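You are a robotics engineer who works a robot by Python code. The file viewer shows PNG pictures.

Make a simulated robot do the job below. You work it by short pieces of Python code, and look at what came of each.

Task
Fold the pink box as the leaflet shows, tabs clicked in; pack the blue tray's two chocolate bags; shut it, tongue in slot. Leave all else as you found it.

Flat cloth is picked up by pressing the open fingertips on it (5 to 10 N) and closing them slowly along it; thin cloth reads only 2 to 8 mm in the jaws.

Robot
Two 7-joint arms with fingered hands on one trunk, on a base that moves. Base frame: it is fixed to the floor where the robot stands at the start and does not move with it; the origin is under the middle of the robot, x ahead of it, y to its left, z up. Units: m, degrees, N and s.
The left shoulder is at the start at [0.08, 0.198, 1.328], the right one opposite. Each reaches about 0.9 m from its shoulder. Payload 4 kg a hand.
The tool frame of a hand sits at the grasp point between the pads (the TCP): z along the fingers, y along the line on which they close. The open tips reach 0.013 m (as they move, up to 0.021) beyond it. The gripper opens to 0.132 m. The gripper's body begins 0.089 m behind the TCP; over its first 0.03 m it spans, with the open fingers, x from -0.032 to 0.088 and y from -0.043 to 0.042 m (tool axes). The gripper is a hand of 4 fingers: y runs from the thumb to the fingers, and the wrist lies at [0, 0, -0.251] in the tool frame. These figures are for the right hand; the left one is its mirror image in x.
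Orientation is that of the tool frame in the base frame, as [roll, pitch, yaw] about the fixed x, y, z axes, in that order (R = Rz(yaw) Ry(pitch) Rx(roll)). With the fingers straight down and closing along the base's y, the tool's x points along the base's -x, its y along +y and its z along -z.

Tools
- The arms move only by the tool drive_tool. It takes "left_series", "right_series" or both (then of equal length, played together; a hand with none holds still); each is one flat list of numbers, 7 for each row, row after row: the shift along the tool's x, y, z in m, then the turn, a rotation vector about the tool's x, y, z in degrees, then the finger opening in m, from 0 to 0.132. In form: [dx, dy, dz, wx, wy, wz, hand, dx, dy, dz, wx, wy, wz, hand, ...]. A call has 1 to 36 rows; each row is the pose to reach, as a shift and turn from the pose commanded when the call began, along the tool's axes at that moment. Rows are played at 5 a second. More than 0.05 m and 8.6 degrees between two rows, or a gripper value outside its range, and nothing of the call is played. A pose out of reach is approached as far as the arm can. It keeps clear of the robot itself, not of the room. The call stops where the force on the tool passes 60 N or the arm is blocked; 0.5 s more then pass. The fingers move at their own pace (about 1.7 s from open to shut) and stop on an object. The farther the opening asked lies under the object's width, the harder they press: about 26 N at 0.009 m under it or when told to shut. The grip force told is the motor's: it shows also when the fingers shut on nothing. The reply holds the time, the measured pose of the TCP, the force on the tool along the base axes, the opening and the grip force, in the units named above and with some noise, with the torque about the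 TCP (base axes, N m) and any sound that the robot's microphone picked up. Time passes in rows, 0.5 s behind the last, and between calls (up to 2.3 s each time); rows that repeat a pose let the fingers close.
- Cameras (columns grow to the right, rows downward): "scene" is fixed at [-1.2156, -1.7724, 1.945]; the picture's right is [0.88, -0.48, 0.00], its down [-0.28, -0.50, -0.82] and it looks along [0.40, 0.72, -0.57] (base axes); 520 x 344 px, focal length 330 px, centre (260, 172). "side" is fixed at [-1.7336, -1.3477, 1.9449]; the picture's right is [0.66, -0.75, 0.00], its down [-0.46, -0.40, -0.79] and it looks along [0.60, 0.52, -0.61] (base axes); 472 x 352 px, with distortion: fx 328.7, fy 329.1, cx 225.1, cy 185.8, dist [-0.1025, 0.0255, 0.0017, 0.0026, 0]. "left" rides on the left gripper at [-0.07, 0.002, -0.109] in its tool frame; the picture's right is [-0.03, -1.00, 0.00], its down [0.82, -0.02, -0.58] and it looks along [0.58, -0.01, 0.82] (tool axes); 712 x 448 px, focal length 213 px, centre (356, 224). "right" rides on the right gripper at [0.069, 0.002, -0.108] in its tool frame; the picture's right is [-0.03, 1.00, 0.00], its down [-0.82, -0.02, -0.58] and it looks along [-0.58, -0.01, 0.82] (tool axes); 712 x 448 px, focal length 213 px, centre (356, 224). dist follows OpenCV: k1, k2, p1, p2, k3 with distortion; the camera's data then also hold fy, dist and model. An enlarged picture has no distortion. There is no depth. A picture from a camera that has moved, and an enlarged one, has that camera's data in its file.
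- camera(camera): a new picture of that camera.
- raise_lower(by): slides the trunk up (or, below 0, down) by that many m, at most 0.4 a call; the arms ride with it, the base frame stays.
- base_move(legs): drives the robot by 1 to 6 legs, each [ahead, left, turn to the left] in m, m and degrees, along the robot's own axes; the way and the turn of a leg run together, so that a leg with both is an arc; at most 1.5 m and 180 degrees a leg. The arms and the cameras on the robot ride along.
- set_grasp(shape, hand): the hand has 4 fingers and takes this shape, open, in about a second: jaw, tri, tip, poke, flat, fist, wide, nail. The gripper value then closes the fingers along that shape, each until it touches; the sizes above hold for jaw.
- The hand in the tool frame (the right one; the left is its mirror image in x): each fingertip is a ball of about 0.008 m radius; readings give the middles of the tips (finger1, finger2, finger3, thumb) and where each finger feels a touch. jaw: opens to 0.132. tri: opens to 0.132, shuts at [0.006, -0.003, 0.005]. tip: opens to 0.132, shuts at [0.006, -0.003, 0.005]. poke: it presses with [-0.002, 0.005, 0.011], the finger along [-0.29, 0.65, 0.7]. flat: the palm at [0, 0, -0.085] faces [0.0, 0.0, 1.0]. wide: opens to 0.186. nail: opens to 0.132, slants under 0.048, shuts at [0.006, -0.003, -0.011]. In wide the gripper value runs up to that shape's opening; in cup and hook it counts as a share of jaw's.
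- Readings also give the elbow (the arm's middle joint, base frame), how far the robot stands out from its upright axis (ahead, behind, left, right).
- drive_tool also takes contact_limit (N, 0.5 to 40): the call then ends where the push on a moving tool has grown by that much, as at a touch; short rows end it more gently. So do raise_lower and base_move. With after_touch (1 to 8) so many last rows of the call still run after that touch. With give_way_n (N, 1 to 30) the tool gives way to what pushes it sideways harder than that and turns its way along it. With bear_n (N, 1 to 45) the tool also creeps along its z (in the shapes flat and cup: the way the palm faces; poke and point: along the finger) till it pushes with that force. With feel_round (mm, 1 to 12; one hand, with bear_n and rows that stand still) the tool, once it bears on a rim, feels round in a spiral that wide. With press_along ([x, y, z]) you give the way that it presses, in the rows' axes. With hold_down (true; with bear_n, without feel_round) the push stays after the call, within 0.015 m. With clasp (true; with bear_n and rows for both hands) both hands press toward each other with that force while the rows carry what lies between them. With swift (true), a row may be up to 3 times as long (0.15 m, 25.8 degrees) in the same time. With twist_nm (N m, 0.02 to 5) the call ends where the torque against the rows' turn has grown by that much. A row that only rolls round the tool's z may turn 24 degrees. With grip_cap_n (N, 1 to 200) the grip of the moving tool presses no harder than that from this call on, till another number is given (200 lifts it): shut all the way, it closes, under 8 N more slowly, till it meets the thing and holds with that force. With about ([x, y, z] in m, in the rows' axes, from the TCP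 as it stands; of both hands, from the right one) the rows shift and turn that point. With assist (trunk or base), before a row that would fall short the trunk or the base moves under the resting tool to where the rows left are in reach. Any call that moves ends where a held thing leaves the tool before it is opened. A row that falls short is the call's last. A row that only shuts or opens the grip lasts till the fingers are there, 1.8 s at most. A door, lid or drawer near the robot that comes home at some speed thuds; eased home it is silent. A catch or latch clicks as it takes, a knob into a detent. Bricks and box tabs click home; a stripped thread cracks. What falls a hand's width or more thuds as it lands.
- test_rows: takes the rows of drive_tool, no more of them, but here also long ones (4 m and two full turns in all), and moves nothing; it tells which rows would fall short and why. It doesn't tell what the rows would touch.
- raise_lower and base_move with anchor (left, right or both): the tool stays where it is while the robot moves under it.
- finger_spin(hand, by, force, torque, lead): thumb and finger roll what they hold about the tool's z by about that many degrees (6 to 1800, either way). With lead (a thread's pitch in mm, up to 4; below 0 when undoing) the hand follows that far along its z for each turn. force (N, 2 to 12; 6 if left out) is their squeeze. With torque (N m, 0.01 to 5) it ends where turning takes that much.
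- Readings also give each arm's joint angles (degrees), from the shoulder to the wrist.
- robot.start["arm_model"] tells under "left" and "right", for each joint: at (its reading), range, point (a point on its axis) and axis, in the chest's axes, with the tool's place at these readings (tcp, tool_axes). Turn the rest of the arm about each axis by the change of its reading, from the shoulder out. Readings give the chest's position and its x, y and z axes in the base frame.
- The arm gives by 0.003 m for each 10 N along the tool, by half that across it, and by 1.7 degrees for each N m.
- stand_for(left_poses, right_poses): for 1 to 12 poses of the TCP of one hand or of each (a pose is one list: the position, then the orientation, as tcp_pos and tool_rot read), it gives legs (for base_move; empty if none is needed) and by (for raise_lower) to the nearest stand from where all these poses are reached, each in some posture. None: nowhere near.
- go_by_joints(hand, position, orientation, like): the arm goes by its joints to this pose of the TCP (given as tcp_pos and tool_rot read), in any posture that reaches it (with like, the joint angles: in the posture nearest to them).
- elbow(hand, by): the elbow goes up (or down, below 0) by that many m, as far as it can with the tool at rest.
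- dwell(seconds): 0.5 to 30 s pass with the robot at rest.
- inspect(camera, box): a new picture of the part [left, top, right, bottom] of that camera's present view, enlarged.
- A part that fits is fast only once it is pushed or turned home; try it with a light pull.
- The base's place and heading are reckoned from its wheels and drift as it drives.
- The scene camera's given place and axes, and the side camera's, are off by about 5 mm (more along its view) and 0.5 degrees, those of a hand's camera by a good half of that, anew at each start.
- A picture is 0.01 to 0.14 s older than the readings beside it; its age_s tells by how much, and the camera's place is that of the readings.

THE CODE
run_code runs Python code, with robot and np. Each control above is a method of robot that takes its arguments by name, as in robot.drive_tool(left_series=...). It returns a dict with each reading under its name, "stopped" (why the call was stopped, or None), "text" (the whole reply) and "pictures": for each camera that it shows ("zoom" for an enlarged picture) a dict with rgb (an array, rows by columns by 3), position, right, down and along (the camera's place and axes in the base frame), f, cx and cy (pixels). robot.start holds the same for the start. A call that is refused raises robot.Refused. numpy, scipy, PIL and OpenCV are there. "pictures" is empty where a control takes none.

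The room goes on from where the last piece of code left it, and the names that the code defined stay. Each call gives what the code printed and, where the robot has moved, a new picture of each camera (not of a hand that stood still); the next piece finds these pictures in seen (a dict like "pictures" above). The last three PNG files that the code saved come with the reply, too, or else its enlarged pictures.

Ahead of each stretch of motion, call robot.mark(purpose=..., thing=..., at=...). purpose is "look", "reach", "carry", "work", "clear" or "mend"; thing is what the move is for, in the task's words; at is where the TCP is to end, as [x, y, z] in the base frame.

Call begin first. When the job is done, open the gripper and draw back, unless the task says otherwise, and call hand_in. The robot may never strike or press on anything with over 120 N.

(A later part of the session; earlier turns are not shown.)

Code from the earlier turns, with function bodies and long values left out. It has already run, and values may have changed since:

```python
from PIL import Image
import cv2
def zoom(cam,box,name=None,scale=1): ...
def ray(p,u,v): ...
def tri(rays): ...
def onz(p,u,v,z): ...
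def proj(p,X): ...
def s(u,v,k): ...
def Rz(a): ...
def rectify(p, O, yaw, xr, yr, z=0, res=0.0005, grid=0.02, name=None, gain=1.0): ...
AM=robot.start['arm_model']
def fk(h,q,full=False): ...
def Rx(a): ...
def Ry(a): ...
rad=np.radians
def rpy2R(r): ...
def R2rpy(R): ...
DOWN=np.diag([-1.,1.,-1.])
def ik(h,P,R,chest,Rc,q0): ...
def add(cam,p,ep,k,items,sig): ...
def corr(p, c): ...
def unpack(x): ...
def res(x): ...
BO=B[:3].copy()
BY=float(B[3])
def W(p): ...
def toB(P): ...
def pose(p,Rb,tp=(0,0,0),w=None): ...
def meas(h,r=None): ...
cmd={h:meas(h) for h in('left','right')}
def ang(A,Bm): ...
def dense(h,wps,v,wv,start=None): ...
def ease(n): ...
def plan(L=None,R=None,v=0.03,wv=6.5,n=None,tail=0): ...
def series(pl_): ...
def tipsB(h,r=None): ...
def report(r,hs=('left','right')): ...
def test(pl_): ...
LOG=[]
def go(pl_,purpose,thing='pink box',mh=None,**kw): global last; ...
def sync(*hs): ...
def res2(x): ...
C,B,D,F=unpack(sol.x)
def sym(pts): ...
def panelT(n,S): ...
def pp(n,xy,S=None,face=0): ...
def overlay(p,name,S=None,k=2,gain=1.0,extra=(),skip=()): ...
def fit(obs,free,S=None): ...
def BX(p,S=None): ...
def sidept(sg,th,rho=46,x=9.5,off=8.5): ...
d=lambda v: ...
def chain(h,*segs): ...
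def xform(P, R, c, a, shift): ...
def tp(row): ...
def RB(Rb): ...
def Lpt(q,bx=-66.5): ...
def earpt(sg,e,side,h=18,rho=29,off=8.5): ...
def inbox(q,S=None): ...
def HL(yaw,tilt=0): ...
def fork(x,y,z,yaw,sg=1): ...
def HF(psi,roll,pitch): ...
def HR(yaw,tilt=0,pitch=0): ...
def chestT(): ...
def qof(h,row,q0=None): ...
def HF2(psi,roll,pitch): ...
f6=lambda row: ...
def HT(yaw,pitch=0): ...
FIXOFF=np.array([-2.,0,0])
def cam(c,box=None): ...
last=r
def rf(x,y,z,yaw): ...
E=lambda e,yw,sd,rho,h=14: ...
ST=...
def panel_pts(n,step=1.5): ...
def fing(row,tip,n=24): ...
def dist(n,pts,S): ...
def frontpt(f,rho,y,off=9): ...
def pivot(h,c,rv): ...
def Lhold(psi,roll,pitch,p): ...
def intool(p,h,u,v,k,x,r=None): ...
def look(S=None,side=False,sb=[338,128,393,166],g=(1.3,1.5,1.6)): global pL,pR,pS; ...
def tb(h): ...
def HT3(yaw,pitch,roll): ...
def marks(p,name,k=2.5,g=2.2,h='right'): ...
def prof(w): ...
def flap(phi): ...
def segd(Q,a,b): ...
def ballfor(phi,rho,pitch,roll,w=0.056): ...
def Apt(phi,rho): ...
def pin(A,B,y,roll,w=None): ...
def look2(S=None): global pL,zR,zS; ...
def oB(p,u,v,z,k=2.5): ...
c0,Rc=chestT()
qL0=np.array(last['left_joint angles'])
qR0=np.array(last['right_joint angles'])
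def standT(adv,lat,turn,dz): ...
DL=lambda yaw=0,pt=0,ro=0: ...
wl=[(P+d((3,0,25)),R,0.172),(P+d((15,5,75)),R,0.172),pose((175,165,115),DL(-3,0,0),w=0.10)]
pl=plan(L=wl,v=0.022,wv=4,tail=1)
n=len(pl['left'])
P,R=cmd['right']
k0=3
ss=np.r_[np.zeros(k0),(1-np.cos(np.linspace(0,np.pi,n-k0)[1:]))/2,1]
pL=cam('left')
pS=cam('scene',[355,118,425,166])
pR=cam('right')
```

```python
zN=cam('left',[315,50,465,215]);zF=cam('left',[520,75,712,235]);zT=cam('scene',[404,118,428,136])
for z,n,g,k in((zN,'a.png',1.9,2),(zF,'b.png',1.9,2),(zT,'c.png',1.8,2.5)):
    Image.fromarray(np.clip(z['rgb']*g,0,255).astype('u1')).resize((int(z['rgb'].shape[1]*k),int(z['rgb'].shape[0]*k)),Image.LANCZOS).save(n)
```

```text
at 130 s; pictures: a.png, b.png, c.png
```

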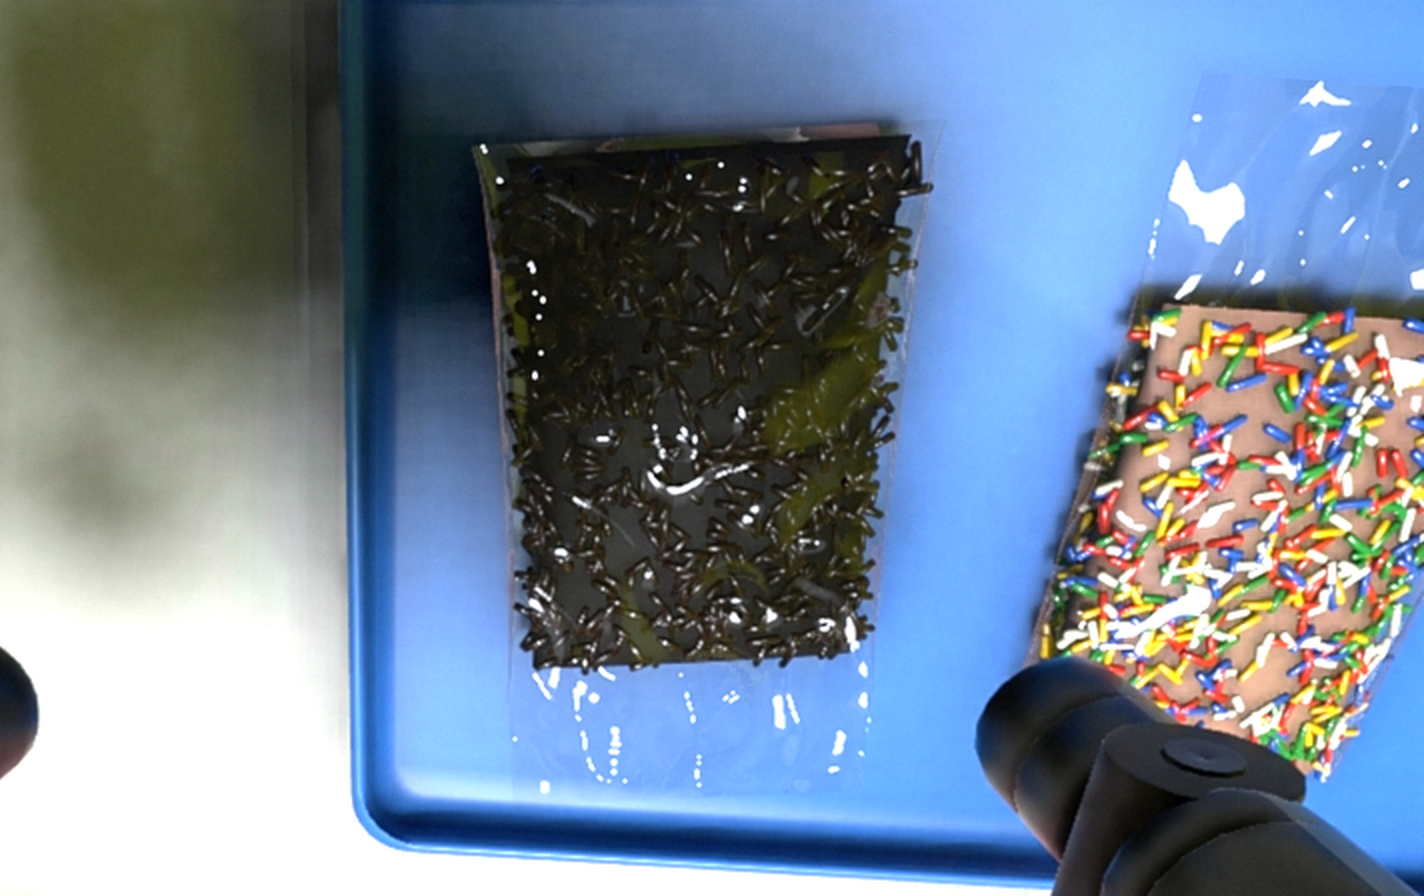

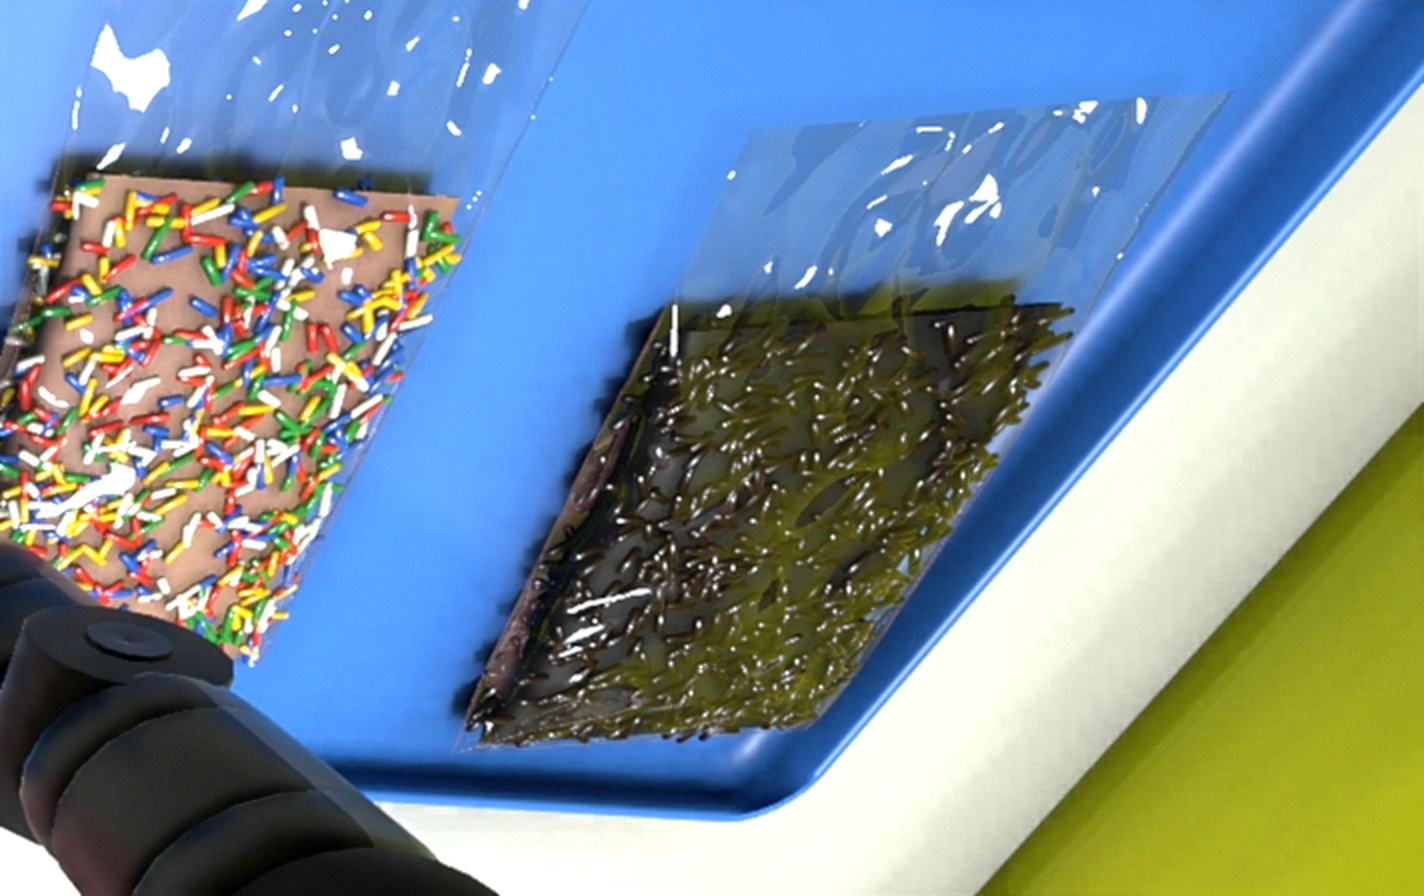

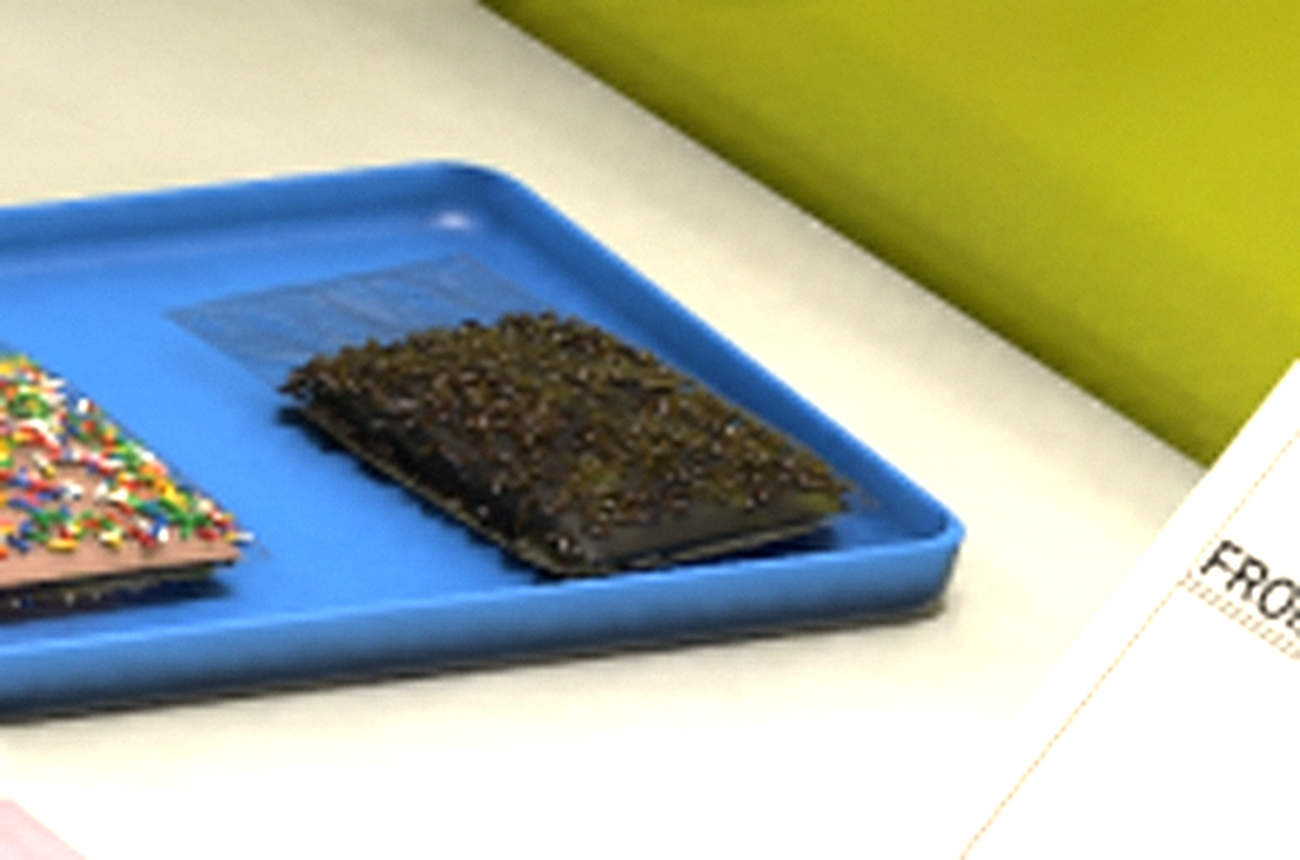

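```python
def tB(*a):
    x,e=tri([ray(p,*s(u,v,k)) for p,k,u,v in a]);return np.round(toB(x),1).tolist(),np.round(np.array(e)*1000,1).tolist()
print('flap corners',tB((zF,2,750,128),(zT,2.5,163,313)),tB((zF,2,1230,91),(zT,2.5,457,253)))
print('end corners',tB((zF,2,452,750),(zT,2.5,585,578)),tB((zF,2,812,724),(zT,2.5,872,505)))
print('fill corners',tB((zF,2,1075,305),(zT,2.5,560,318)),tB((zF,2,668,305),(zT,2.5,280,388)))
print('tray corner',tB((zF,2,785,803),(zT,2.5,962,532)))
for z in(10,13):
    print(z,'near',[oB(zN,u,v,z,2).tolist() for u,v in[(472,146),(945,120),(533,668),(852,655),(512,800),(862,790)]])
    print(z,'far',[oB(zF,u,v,z,2).tolist() for u,v in[(452,750),(812,724),(668,305),(1085,305),(750,128),(1230,91)]])
for z in(15,19):
    print(z,'rim far',[oB(zF,u,v,z,2).tolist() for u,v in[(822,775),(1000,562),(1250,265),(560,812)]],'rim near',[oB(zN,u,v,z,2).tolist() for u,v in[(342,50),(352,780)]])
print('floor edge far',[oB(zF,u,v,2,2).tolist() for u,v in[(870,640),(1100,330)]],'rainbow edges',[oB(zN,u,v,10,2).tolist() for u,v in[(1140,300),(1030,660)]],[oB(zF,u,v,10,2).tolist() for u,v in[(478,205),(255,668)]])
```

```text
flap corners ([379.0, 213.9, 10.7], [0.7, 0.7]) ([446.2, 217.2, 11.8], [1.4, 1.4])
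end corners ([386.2, 103.3, 9.7], [0.5, 0.5]) ([452.5, 109.3, 11.8], [1.6, 1.6])
fill corners ([445.7, 187.5, 12.3], [1.0, 1.0]) ([385.7, 187.7, 6.5], [0.1, 0.1])
tray corner ([456.5, 91.6, 14.1], [1.2, 1.2])
10 near [[171.3, 233.0, 10.0], [241.2, 234.6, 10.0], [178.8, 151.8, 10.0], [238.7, 152.8, 10.0], [174.0, 124.1, 10.0], [244.7, 124.4, 10.0]]
10 far [[386.5, 103.2, 10.0], [457.5, 107.3, 10.0], [382.4, 188.4, 10.0], [452.1, 186.7, 10.0], [380.6, 213.6, 10.0], [450.8, 216.8, 10.0]]
13 near [[171.4, 233.0, 13.0], [240.3, 234.6, 13.0], [178.7, 153.0, 13.0], [237.9, 154.0, 13.0], [174.0, 125.7, 13.0], [243.7, 125.9, 13.0]]
13 far [[383.5, 105.1, 13.0], [453.5, 109.1, 13.0], [379.5, 189.1, 13.0], [448.1, 187.4, 13.0], [377.7, 213.9, 13.0], [446.9, 217.1, 13.0]]
15 rim far [[460.6, 98.2, 15.0], [463.7, 143.8, 15.0], [467.4, 193.2, 15.0], [411.2, 90.5, 15.0]] rim near [[153.9, 244.4, 15.0], [143.0, 131.9, 15.0]]
19 rim far [[455.1, 100.8, 19.0], [458.1, 145.5, 19.0], [461.8, 194.0, 19.0], [406.7, 93.3, 19.0]] rim near [[154.3, 244.2, 19.0], [143.7, 133.9, 19.0]]
floor edge far [[467.6, 121.9, 2.0], [468.4, 180.8, 2.0]] rainbow edges [[276.7, 210.5, 10.0], [272.5, 150.9, 10.0]] [[343.8, 204.0, 10.0], [338.7, 123.2, 10.0]]
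at 130 s; pictures: none, as the robot has not moved
```

```python
robot.mark(purpose='reach',thing='chocolate bags',at=[round(float(a),4) for a in cmd['left'][0]])
r=robot.base_move(legs=[[0.24,0,-20]],anchor='both');last=r;LOG.append(r);report(r);print(r['robot x, y, heading'],toB(chestT()[0]));tb('right')
pL=cam('left');pS=cam('scene',[355,118,425,166]);pR=cam('right')
overlay(pL,'a.png',ST,2,1.2);overlay(pS,'b.png',ST,2.5,1.4);overlay(pR,'c.png',ST,2,1.2)
```

```text
stopped: None clock 135.8
   left_force: [0.1, -0.4, -0.3]
   left_wrist_torque: [-0.02, 0.04, -0.01]
   left_width: 0.0957
   left_finger_force: 0.0
   left_joint angles: [19.5, -41.5, 75.0, 78.7, 121.1, 146.0, -62.3]
   right_force: [-0.3, -0.7, 2.0]
   right_wrist_torque: [0.01, 0.01, -0.03]
   right_width: 0.0192
   right_finger_force: 3.8
   right_touch: [-, [-0.018, 0.0096, 0.0051], [-0.0184, -0.0092, 0.0047], -]
   right_joint angles: [-45.0, -29.3, 29.7, 109.3, 138.1, 131.8, -19.8]
left tcpB [175.4 160.2 113.8] err [ 0.4 -4.8 -1.2] 1.07 tipsB [[119.9, 182.2, 108.7], [116.2, 146.3, 108.4], [231.8, 138.4, 109.2], [234.4, 173.9, 109.4]]
right tcpB [-27.8 -70.4  35.8] err [-0.9 -3.1 -0.3] 0.49 tipsB [[-40.5, -87.7, 29.9], [-43.5, -51.7, 33.3], [-11.4, -52.4, 34.8], [-13.3, -87.6, 29.1]]
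[0.1002, -0.4142, -31.5] [-273.9171    1.9434  529.1922]
right tips box [[-3.1, -90.5, 29.9], [-6.8, -54.5, 33.3], [25.4, -54.7, 34.8], [24.1, -89.8, 29.1]] tool [[18.2, 12.5, 3.0], [-17.9, 16.3, 4.4], [-18.0, -15.9, 4.0], [17.6, -14.7, 4.8]]
at 136 s; pictures: scene, left, side, a.png, b.png, c.png
```

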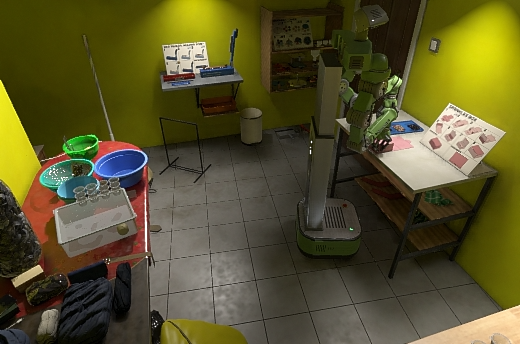

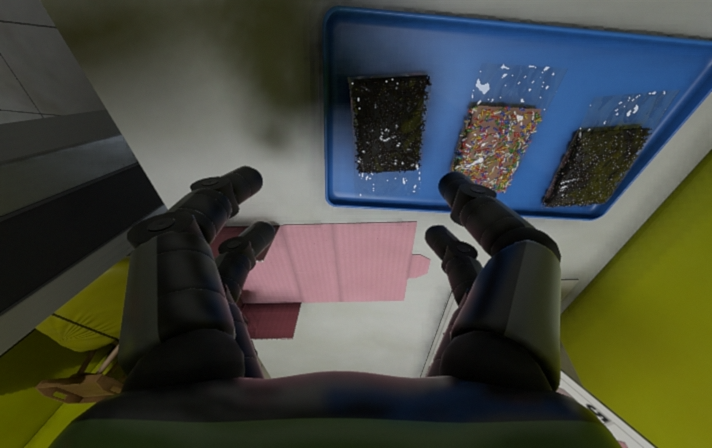

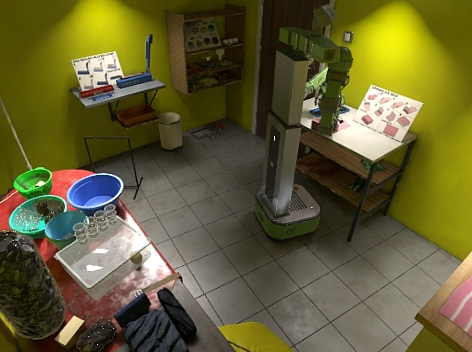

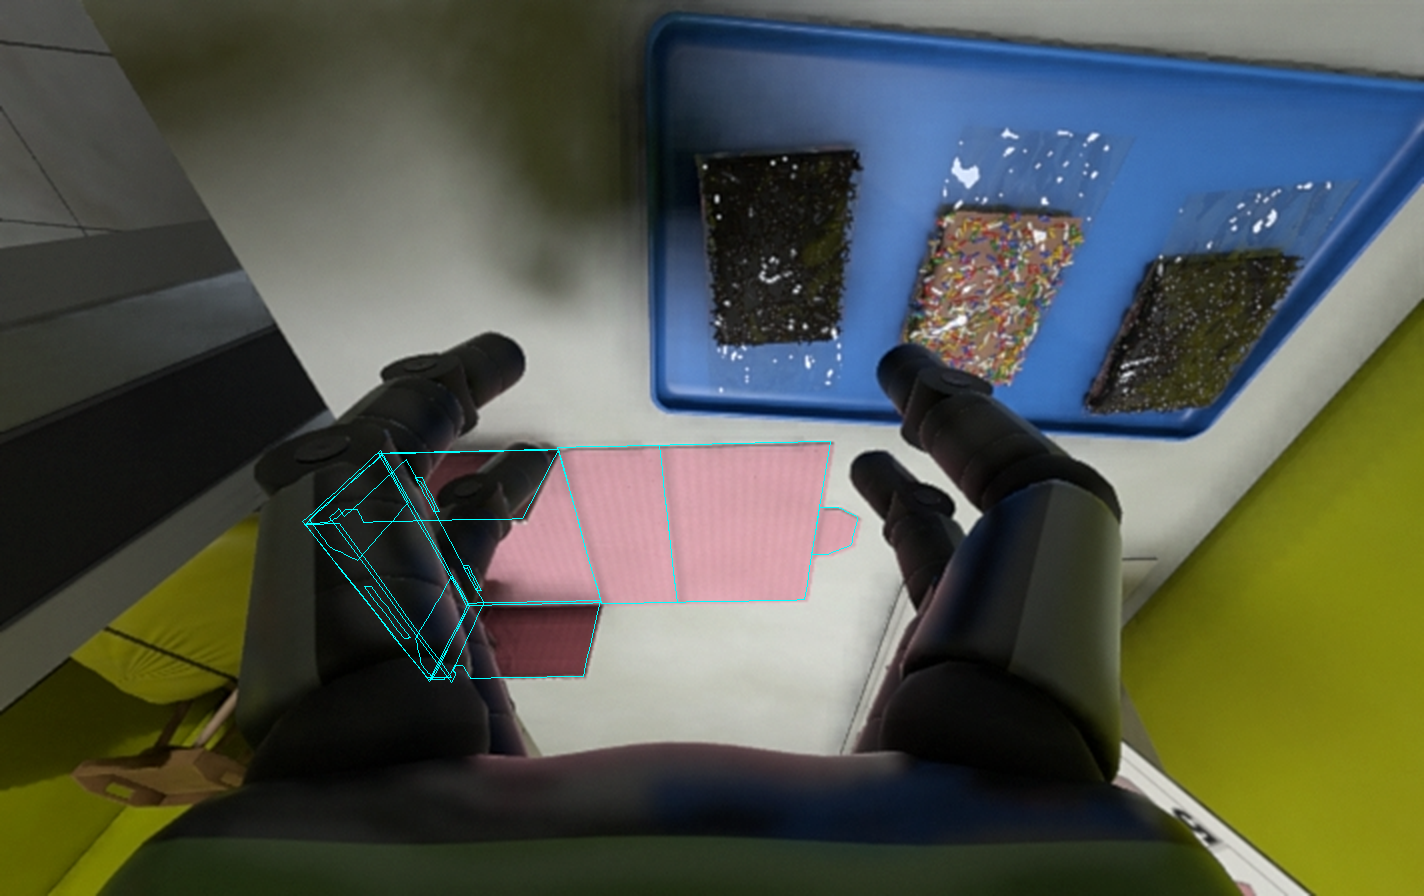

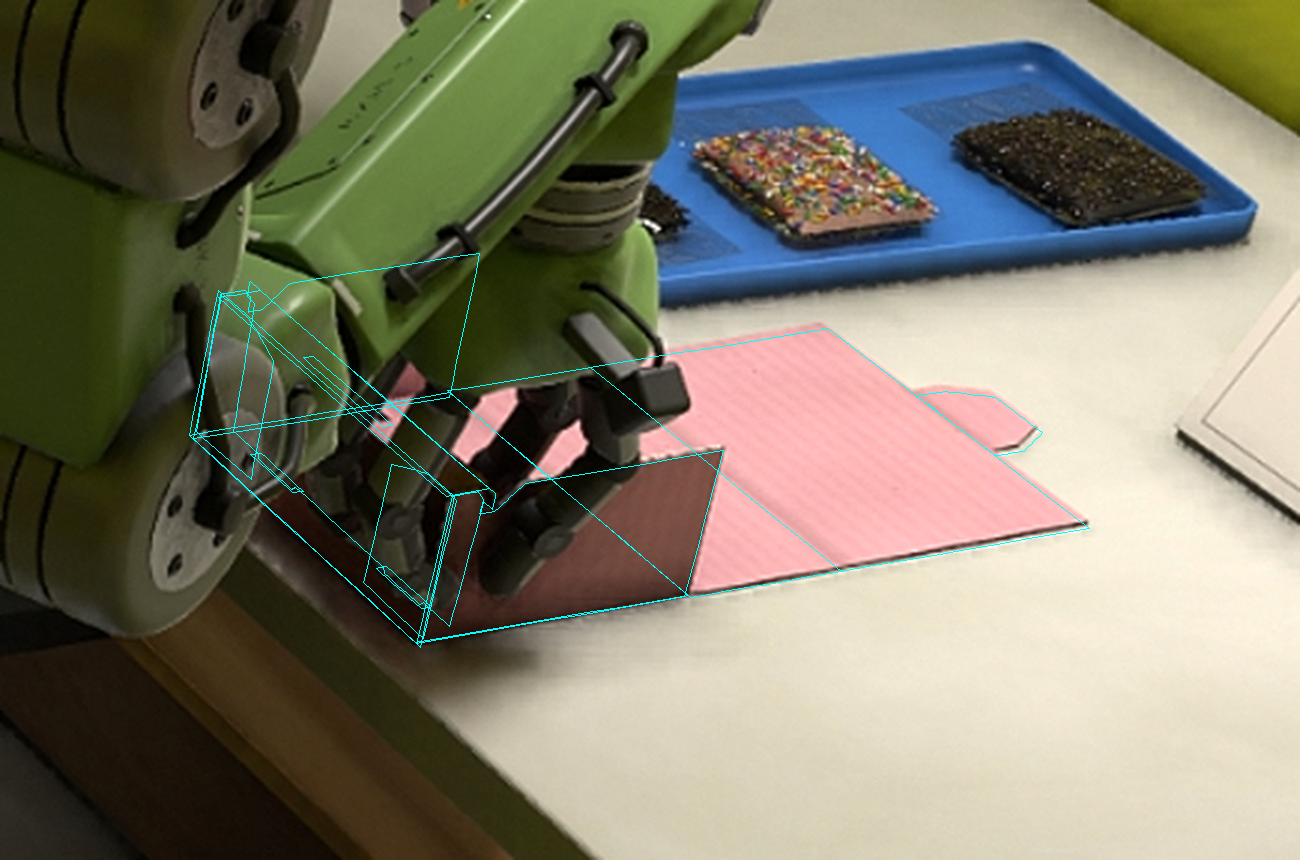

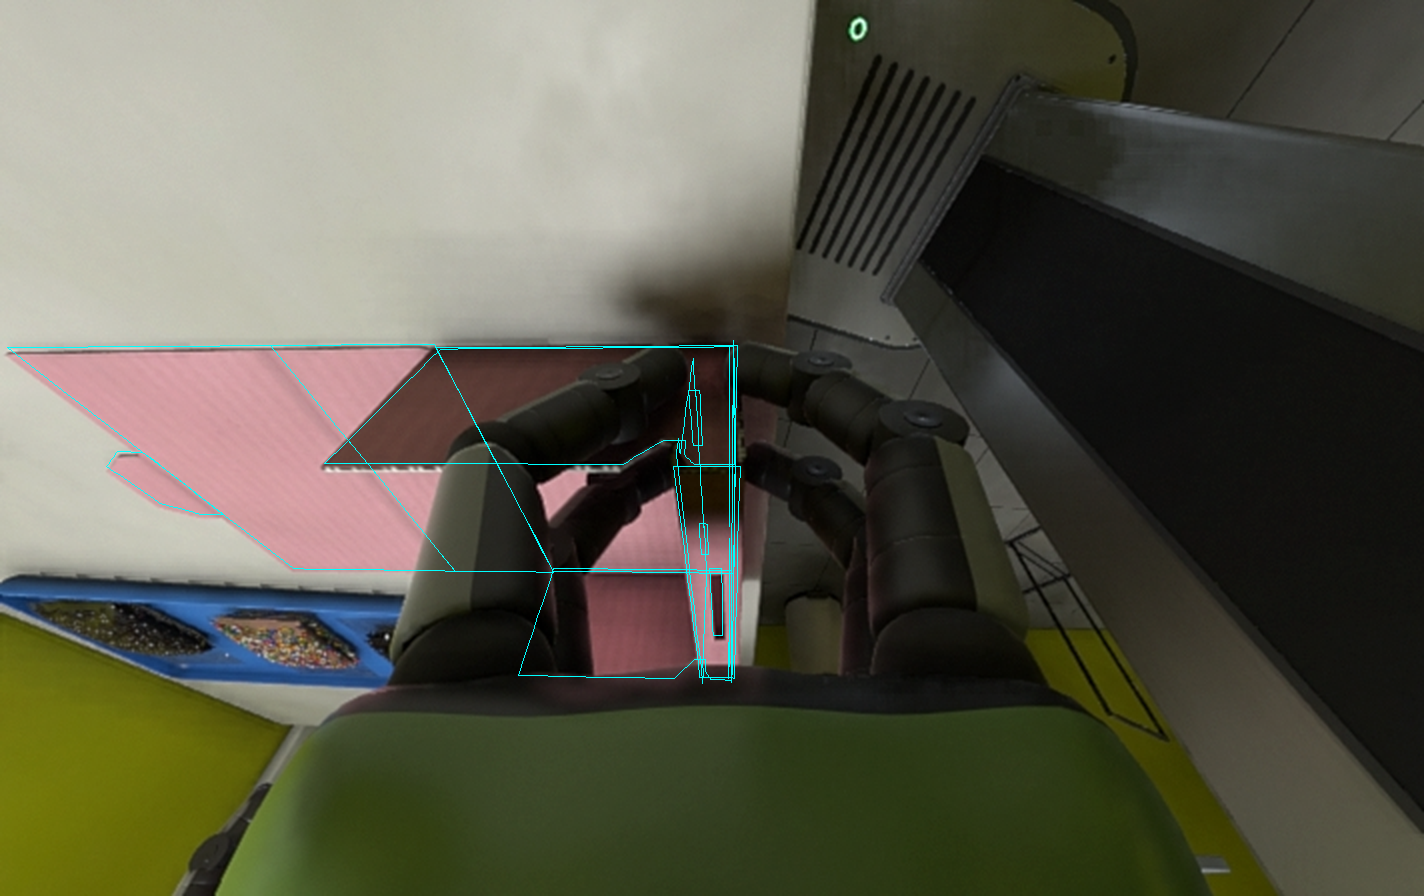

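```python
sync('left','right')
zN0,zF0=zN,zF
zN=cam('left',[315,50,465,215]);zF=cam('left',[520,75,712,235])
def reg(p0,p1,xr,yr,z):
    A=np.array(rectify(p0,BO,BY,xr,yr,z=z,res=0.00025,grid=0).convert('L')).astype('f4');B_=np.array(rectify(p1,BO,BY,xr,yr,z=z,res=0.00025,grid=0).convert('L')).astype('f4')
    (sx,sy),q=cv2.phaseCorrelate(cv2.GaussianBlur(A,(0,0),2),cv2.GaussianBlur(B_,(0,0),2),cv2.createHanningWindow(A.shape[::-1],cv2.CV_32F));return np.round([-sy*.25,-sx*.25,q],2)
dn=reg(zN0,zN,(0.15,0.27),(0.13,0.25),0.016);df=reg(zF0,zF,(0.36,0.47),(0.095,0.205),0.016);print(dn,df)
pS=cam('scene',[355,118,425,166])
obs=[(pS,2.5,'lid',(283.2,80),821,323),(pS,2.5,'lid',(283.2,-80),1087,521),(pS,2.5,'sideR',(112.5,-140.8),722,448),(pS,2.5,'back',(113.5,-80),694,592),(pS,2.5,'tongue',(311.5,-14.3),1036,428)]
S1=fit(obs,['x','y','yaw'])
obs=[(pL,2,'lid',(283.2,80),833,442),(pL,2,'lid',(283.2,-80),807,600),(pL,2,'back',(113.5,-80),602,604),(pL,2,'back',(113.5,80),560,448)]
S2=fit(obs,['x','y','yaw'])
obs=[(pR,2,'lid',(283.2,-80),6,352),(pR,2,'lid',(283.2,80),294,571),(pR,2,'back',(113.5,-80),432,348),(pR,2,'sideR',(112.5,-140.8),322,469)]
S3=fit(obs,['x','y','yaw'])
```

```text
[ 2.14 -5.84  0.89] [ 1.31 -8.21  0.88]
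{'x': -35.0, 'y': 3.7, 'yaw': -0.3} res px [ 0.   0.3 -0.4  0.3  0.9 -0.5 -0.8  0.5  0.3 -0.6]
{'x': -34.7, 'y': 2.6, 'yaw': -1.1} res px [-0.3 -0.1 -0.7  0.   0.7 -0.   0.2 -0.2]
{'x': -33.8, 'y': 4.5, 'yaw': -1.0} res px [ 0.9 -0.3 -0.7 -0.4 -0.9  0.3  0.3 -0.5]
at 136 s; pictures: 265_zoom.png, 266_zoom.png, 267_zoom.png
```

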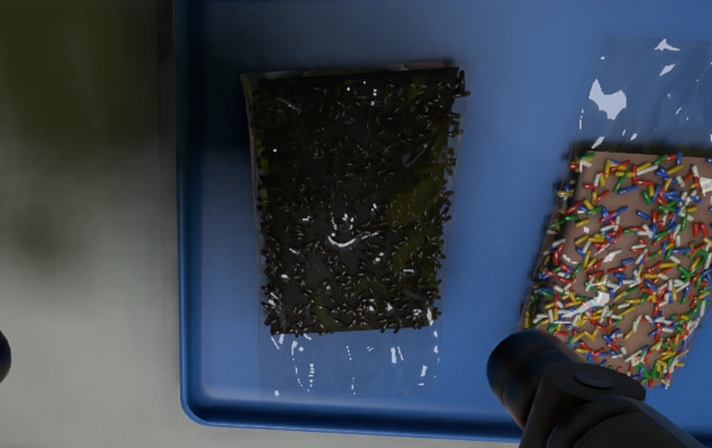

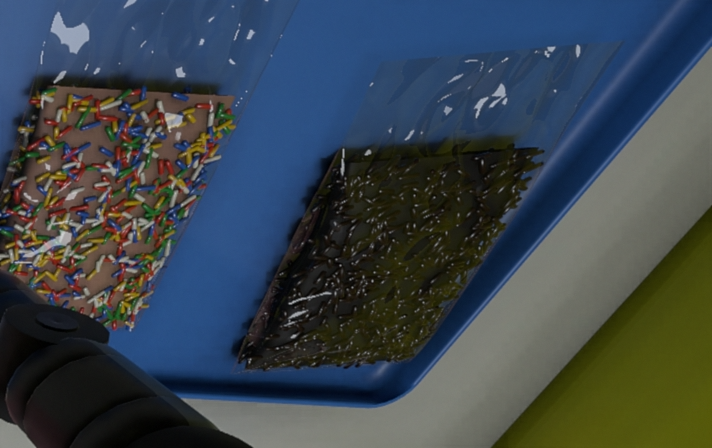

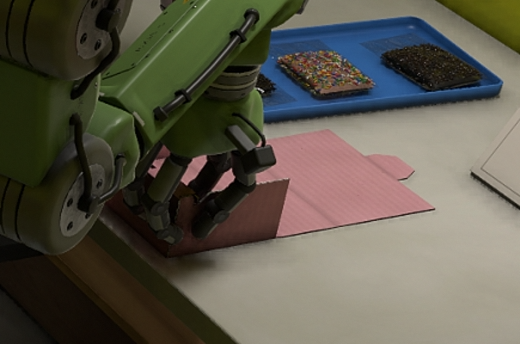

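```python
FIXROT=-0.75;FIXSH=np.array([0.3,-1.8,0])
def cam(c,box=None):
    p=(robot.inspect(camera=c,box=box)['pictures']['zoom'] if box else robot.camera(camera=c)['pictures'][c]);p=corr(p,C[c])
    if c in('scene','side'):
        Q=Rz(rad(FIXROT));cw=W((-35,0,0));p['position']=cw+Q@(p['position']+d(FIXOFF)-cw)+d(FIXSH)
        for k in('right','down','along'):p[k]=Q@p[k]
    return p
ST.update(x=-34.6,y=2.6,yaw=-1.05)
pl=plan(L=[pose((203,183,75),DL(0.3),w=0.08),pose((211.5,187,42),DL(0.8),w=0.08)],v=0.018,wv=4,tail=1)
ws=[0.095,0.09,0.085,0.08]+[0.08]*20;pl['left']=[(a,b,w_) for (a,b,_),w_ in zip(pl['left'],ws)]
r=go(pl,'reach','near chocolate bag',grip_cap_n=10);print(np.round(np.array(r['left_fingertips'])*1000,1))
pL=cam('left')
def rect(a,b,z): return [((a[0],a[1],z),(b[0],a[1],z)),((b[0],a[1],z),(b[0],b[1],z)),((b[0],b[1],z),(a[0],b[1],z)),((a[0],b[1],z),(a[0],a[1],z))]
ex=rect((178.6,147),(240.6,227),11)+[((t[0],t[1],t[2]),(t[0],t[1],11)) for t in tipsB('left')]
overlay(pL,'a.png',ST,2,1.5,ex)
```

```text
stopped: None clock 137.8
   left_force: [0.8, -0.5, -0.3]
   left_wrist_torque: [0.01, 0.02, 0.02]
   left_width: 0.0794
   left_finger_force: 0.0
   left_joint angles: [24.2, -26.7, 57.7, 73.3, 131.8, 131.7, -51.8]
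   right_force: [-0.4, 0.3, 1.1]
   right_wrist_torque: [0.01, 0.01, 0.01]
   right_width: 0.0195
   right_finger_force: 5.5
   right_touch: [-, [-0.0178, 0.0098, 0.0043], [-0.0182, -0.0098, 0.004], -]
   right_joint angles: [-45.0, -29.3, 29.7, 109.3, 138.1, 131.7, -19.8]
   left joints allow a turn about the tool's z of: [130.0, -240.0]
left tcpB [211.9 186.8  43. ] err [ 0.4 -0.2  1. ] 0.22 tipsB [[163.2, 204.4, 38.7], [165.4, 167.7, 38.0], [260.1, 169.9, 37.6], [260.1, 205.2, 37.7]]
right tcpB [-27.6 -70.5  35.6] err [ 0.1 -0.1 -0.2] 0.0 tipsB [[-38.1, -86.9, 29.8], [-43.4, -51.7, 33.1], [-11.2, -52.5, 34.6], [-14.2, -87.9, 31.0]]
[[-18.2  48.5   4.5]
 [ 18.6  46.8   5.2]
 [ 17.5 -48.    5.2]
 [-17.8 -48.4   5.1]]
at 138 s; pictures: scene, left, side, a.png
```

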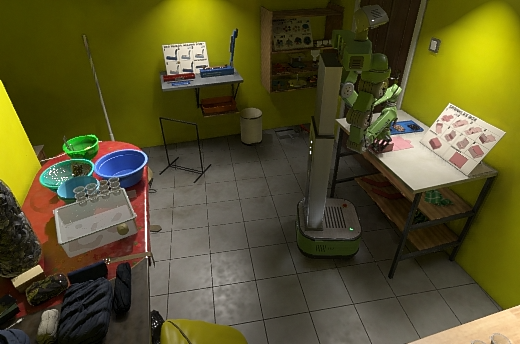

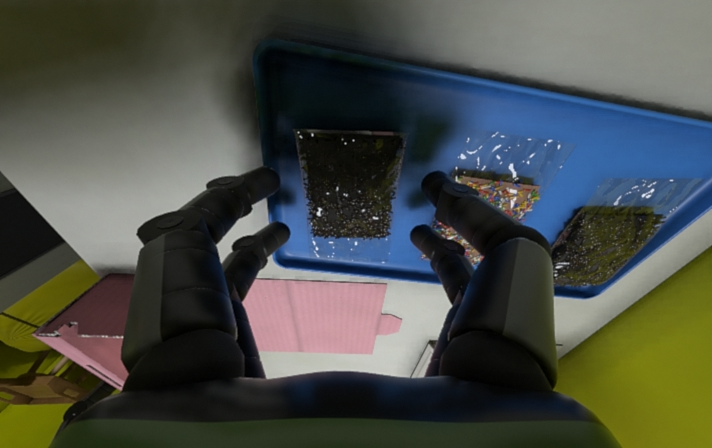

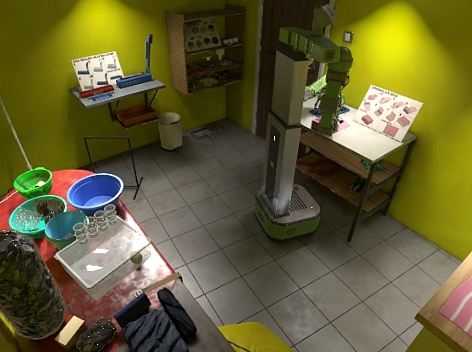

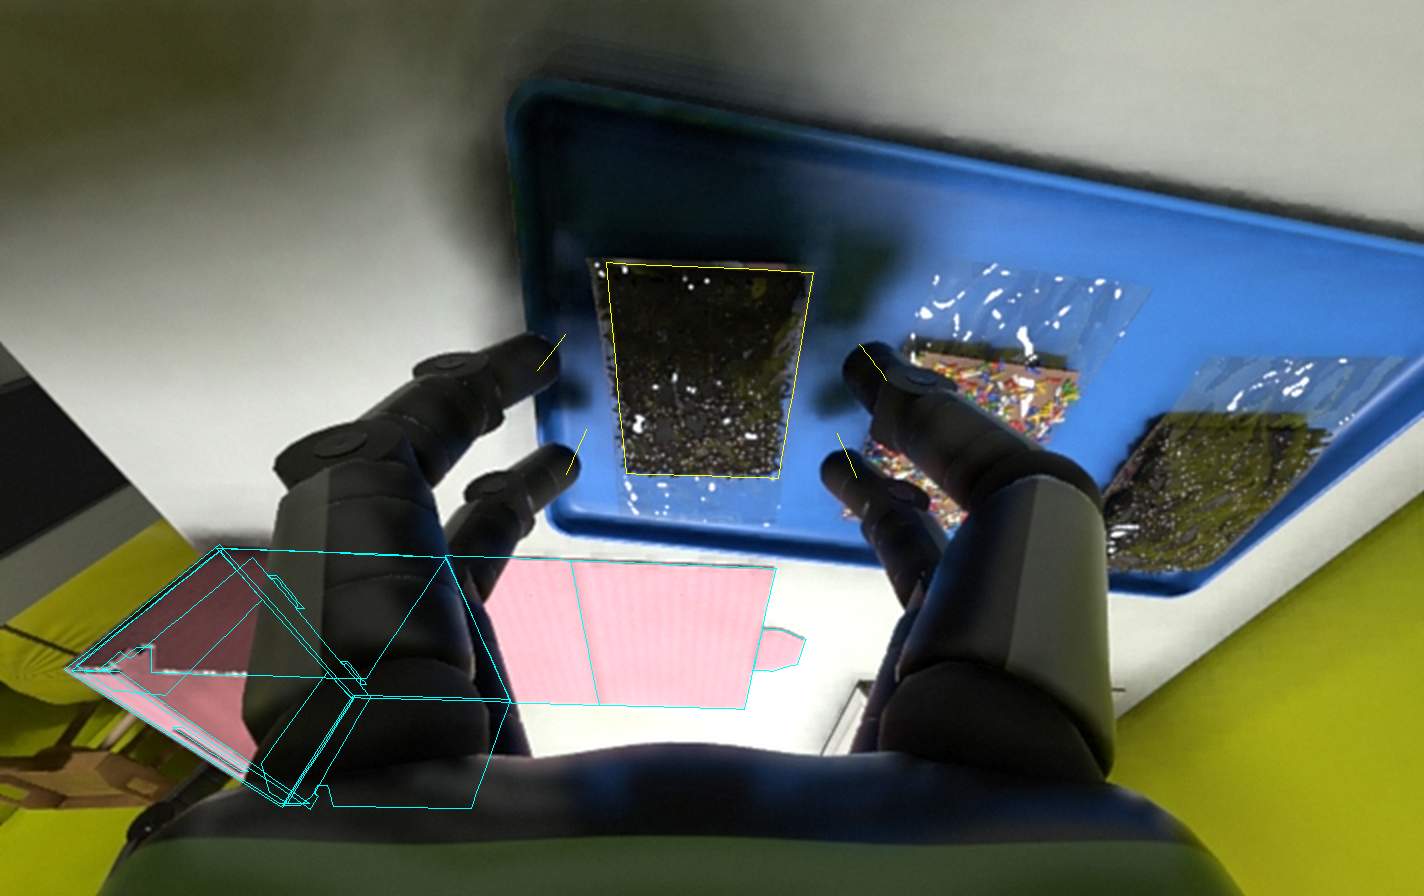

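```python
rows=[pose((212.3,187,z),DL(0.8),w=w_) for z,w_ in[(35,0.076),(25,0.076),(18,0.076),(15,0.076)]]+[pose((x,187,15),DL(0.8),w=w_) for x,w_ in[(210.5,0.068),(209,0.05),(209,0.05),(209,0.05)]]
r=go({'left':rows},'reach','near chocolate bag',grip_cap_n=10);print(np.round(np.array(r['left_fingertips'])*1000,1))
z=cam('left',[230,110,480,300]);Image.fromarray(np.clip(z['rgb']*2.0,0,255).astype('u1')).resize((1424,896),Image.LANCZOS).save('a.png')
```

```text
stopped: None clock 139.9
   left_force: [-0.5, 0.4, 5.4]
   left_mean force: [0.39, -0.21, 3.11]
   left_wrist_torque: [-0.02, 0.01, -0.02]
   left_width: 0.0391
   left_finger_force: 1.0
   left_touch: [[-0.0177, 0.0261, 0.0133], [0.0187, 0.026, 0.0137], [0.0195, -0.0242, 0.0141], [-0.0181, -0.0304, 0.0138]]
   left_joint angles: [24.2, -25.2, 52.8, 73.5, 135.5, 125.9, -48.1]
   right_force: [0.5, 0.2, 0.3]
   right_mean force: [0.01, 0.06, 0.58]
   right_wrist_torque: [0.02, -0.04, -0.01]
   right_width: 0.0194
   right_finger_force: 4.3
   right_touch: [-, [-0.0183, 0.0087, 0.0038], [-0.0182, -0.0103, 0.0045], -]
   right_joint angles: [-45.0, -29.3, 29.7, 109.3, 138.1, 131.7, -19.8]
   left joints allow a turn about the tool's z of: [130.0, -230.0]
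left tcpB [210.9 186.6  17.1] err [ 1.9 -0.4  2.1] 0.16 tipsB [[184.3, 204.4, 11.8], [186.1, 168.0, 11.8], [236.7, 168.5, 12.0], [238.1, 205.6, 12.3]]
right tcpB [-27.9 -70.5  35.7] err [-0.2 -0.1 -0.1] 0.0 tipsB [[-38.7, -88.4, 31.4], [-43.7, -51.8, 33.2], [-11.5, -52.6, 34.7], [-13.5, -88.1, 30.3]]
[[-18.1  26.3   5.3]
 [ 18.3  25.    5.2]
 [ 18.4 -25.6   5.1]
 [-18.6 -27.5   4.9]]
at 140 s; pictures: scene, left, side, a.png
```

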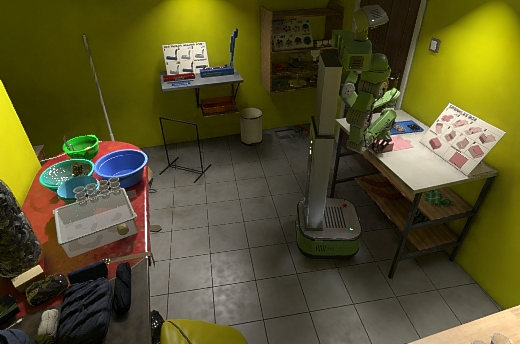

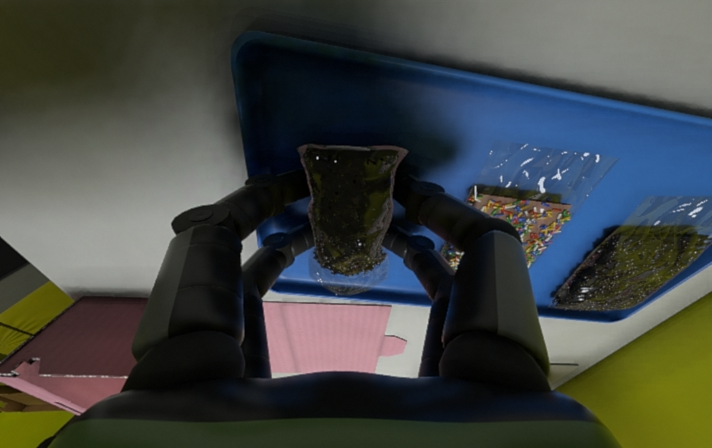

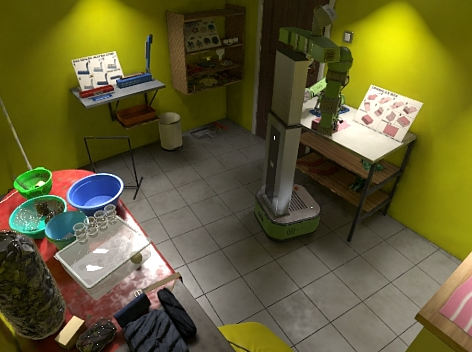

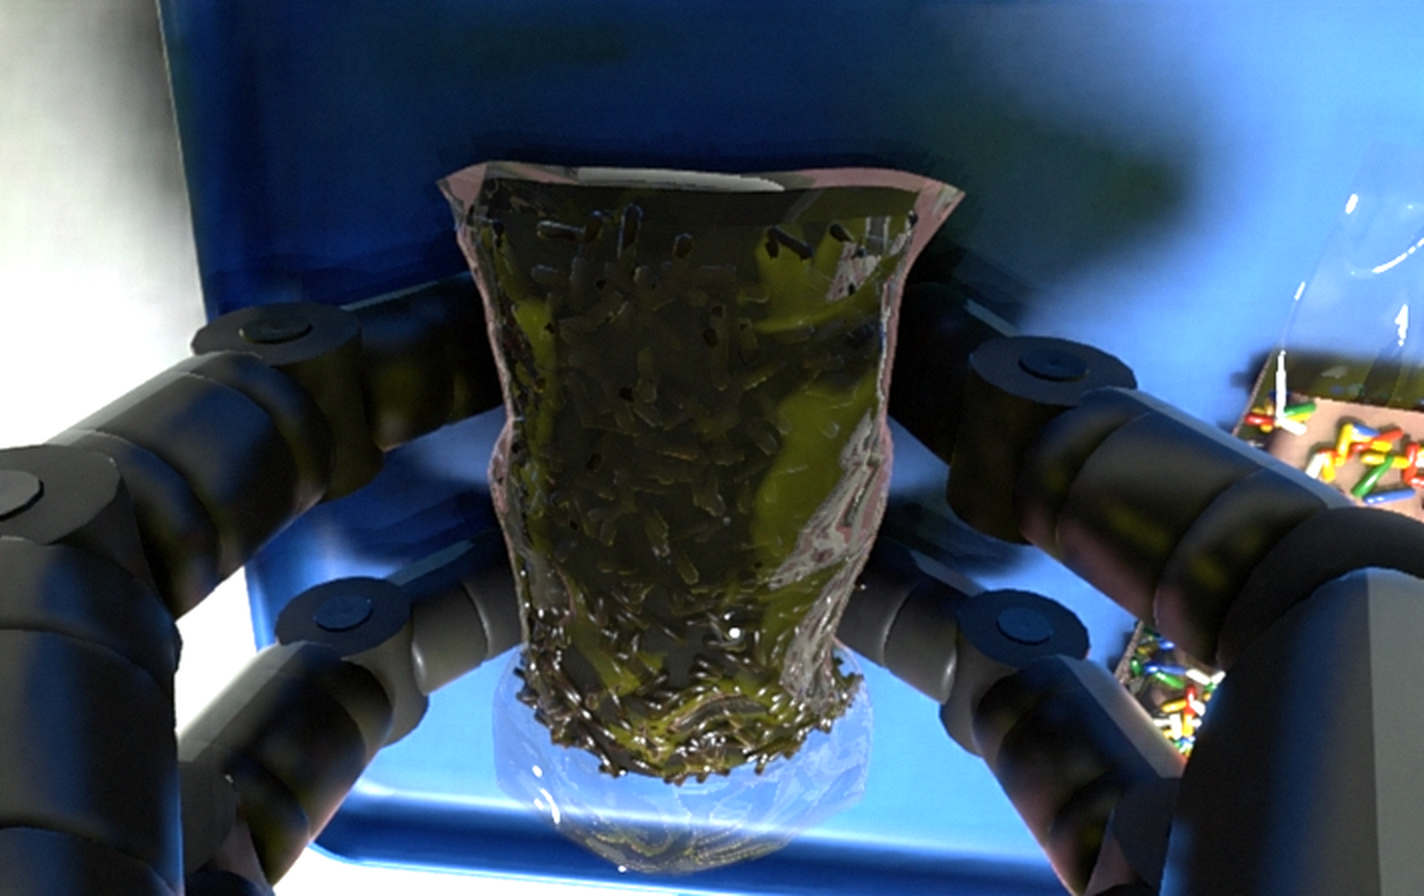

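```python
rows=[pose((209,187,16.5),DL(0.8),w=0.03)]+[pose((x,y,z),DL(0.8),w=0.03) for x,y,z in[(209,187,18),(209,187,25),(208,185,37),(206,180,50),(203,174,58),(202,172,60),(202,172,60)]]
r=go({'left':rows},'carry','near chocolate bag',grip_cap_n=6);print(np.round(np.array(r['left_fingertips'])*1000,1))
z=cam('left',[230,110,480,300]);Image.fromarray(np.clip(z['rgb']*2.0,0,255).astype('u1')).resize((1424,896),Image.LANCZOS).save('a.png')
zR=cam('right',[100,260,300,400]);Image.fromarray(np.clip(zR['rgb']*1.6,0,255).astype('u1')).resize((1424,896),Image.LANCZOS).save('b.png')
zS=cam('scene',[375,112,415,142]);marks(zS,'c.png',2.5,1.6,'left')
```

```text
stopped: None clock 142.0
   left_force: [0.4, 0.5, 0.4]
   left_wrist_torque: [0.03, 0.04, -0.05]
   left_width: 0.0246
   left_finger_force: 0.3
   left_joint angles: [22.0, -29.8, 60.9, 75.5, 128.9, 136.0, -52.5]
   right_force: [0.6, 0.0, -0.6]
   right_wrist_torque: [0.0, -0.01, -0.02]
   right_width: 0.0197
   right_finger_force: 4.7
   right_touch: [-, [-0.0181, 0.0111, 0.0037], [-0.0182, -0.0103, 0.0043], -]
   right_joint angles: [-45.0, -29.3, 29.7, 109.3, 138.1, 131.7, -19.8]
   left joints allow a turn about the tool's z of: [130.0, -240.0]
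left tcpB [204.2 172.9  60. ] err [ 2.2  0.9 -0. ] 0.16 tipsB [[181.8, 190.3, 55.0], [183.1, 154.5, 55.4], [224.7, 155.0, 54.0], [224.7, 191.1, 54.3]]
right tcpB [-27.5 -70.5  35.5] err [ 0.2 -0.1 -0.3] 0.1 tipsB [[-36.6, -87.1, 30.6], [-43.3, -51.7, 33.0], [-11.1, -52.5, 34.5], [-14.8, -87.5, 30.6]]
[[-17.6  22.1   5.1]
 [ 18.2  21.3   4.6]
 [ 18.2 -20.3   5.9]
 [-17.9 -20.8   5.7]]
at 145 s; pictures: scene, left, side, a.png, b.png, c.png
```

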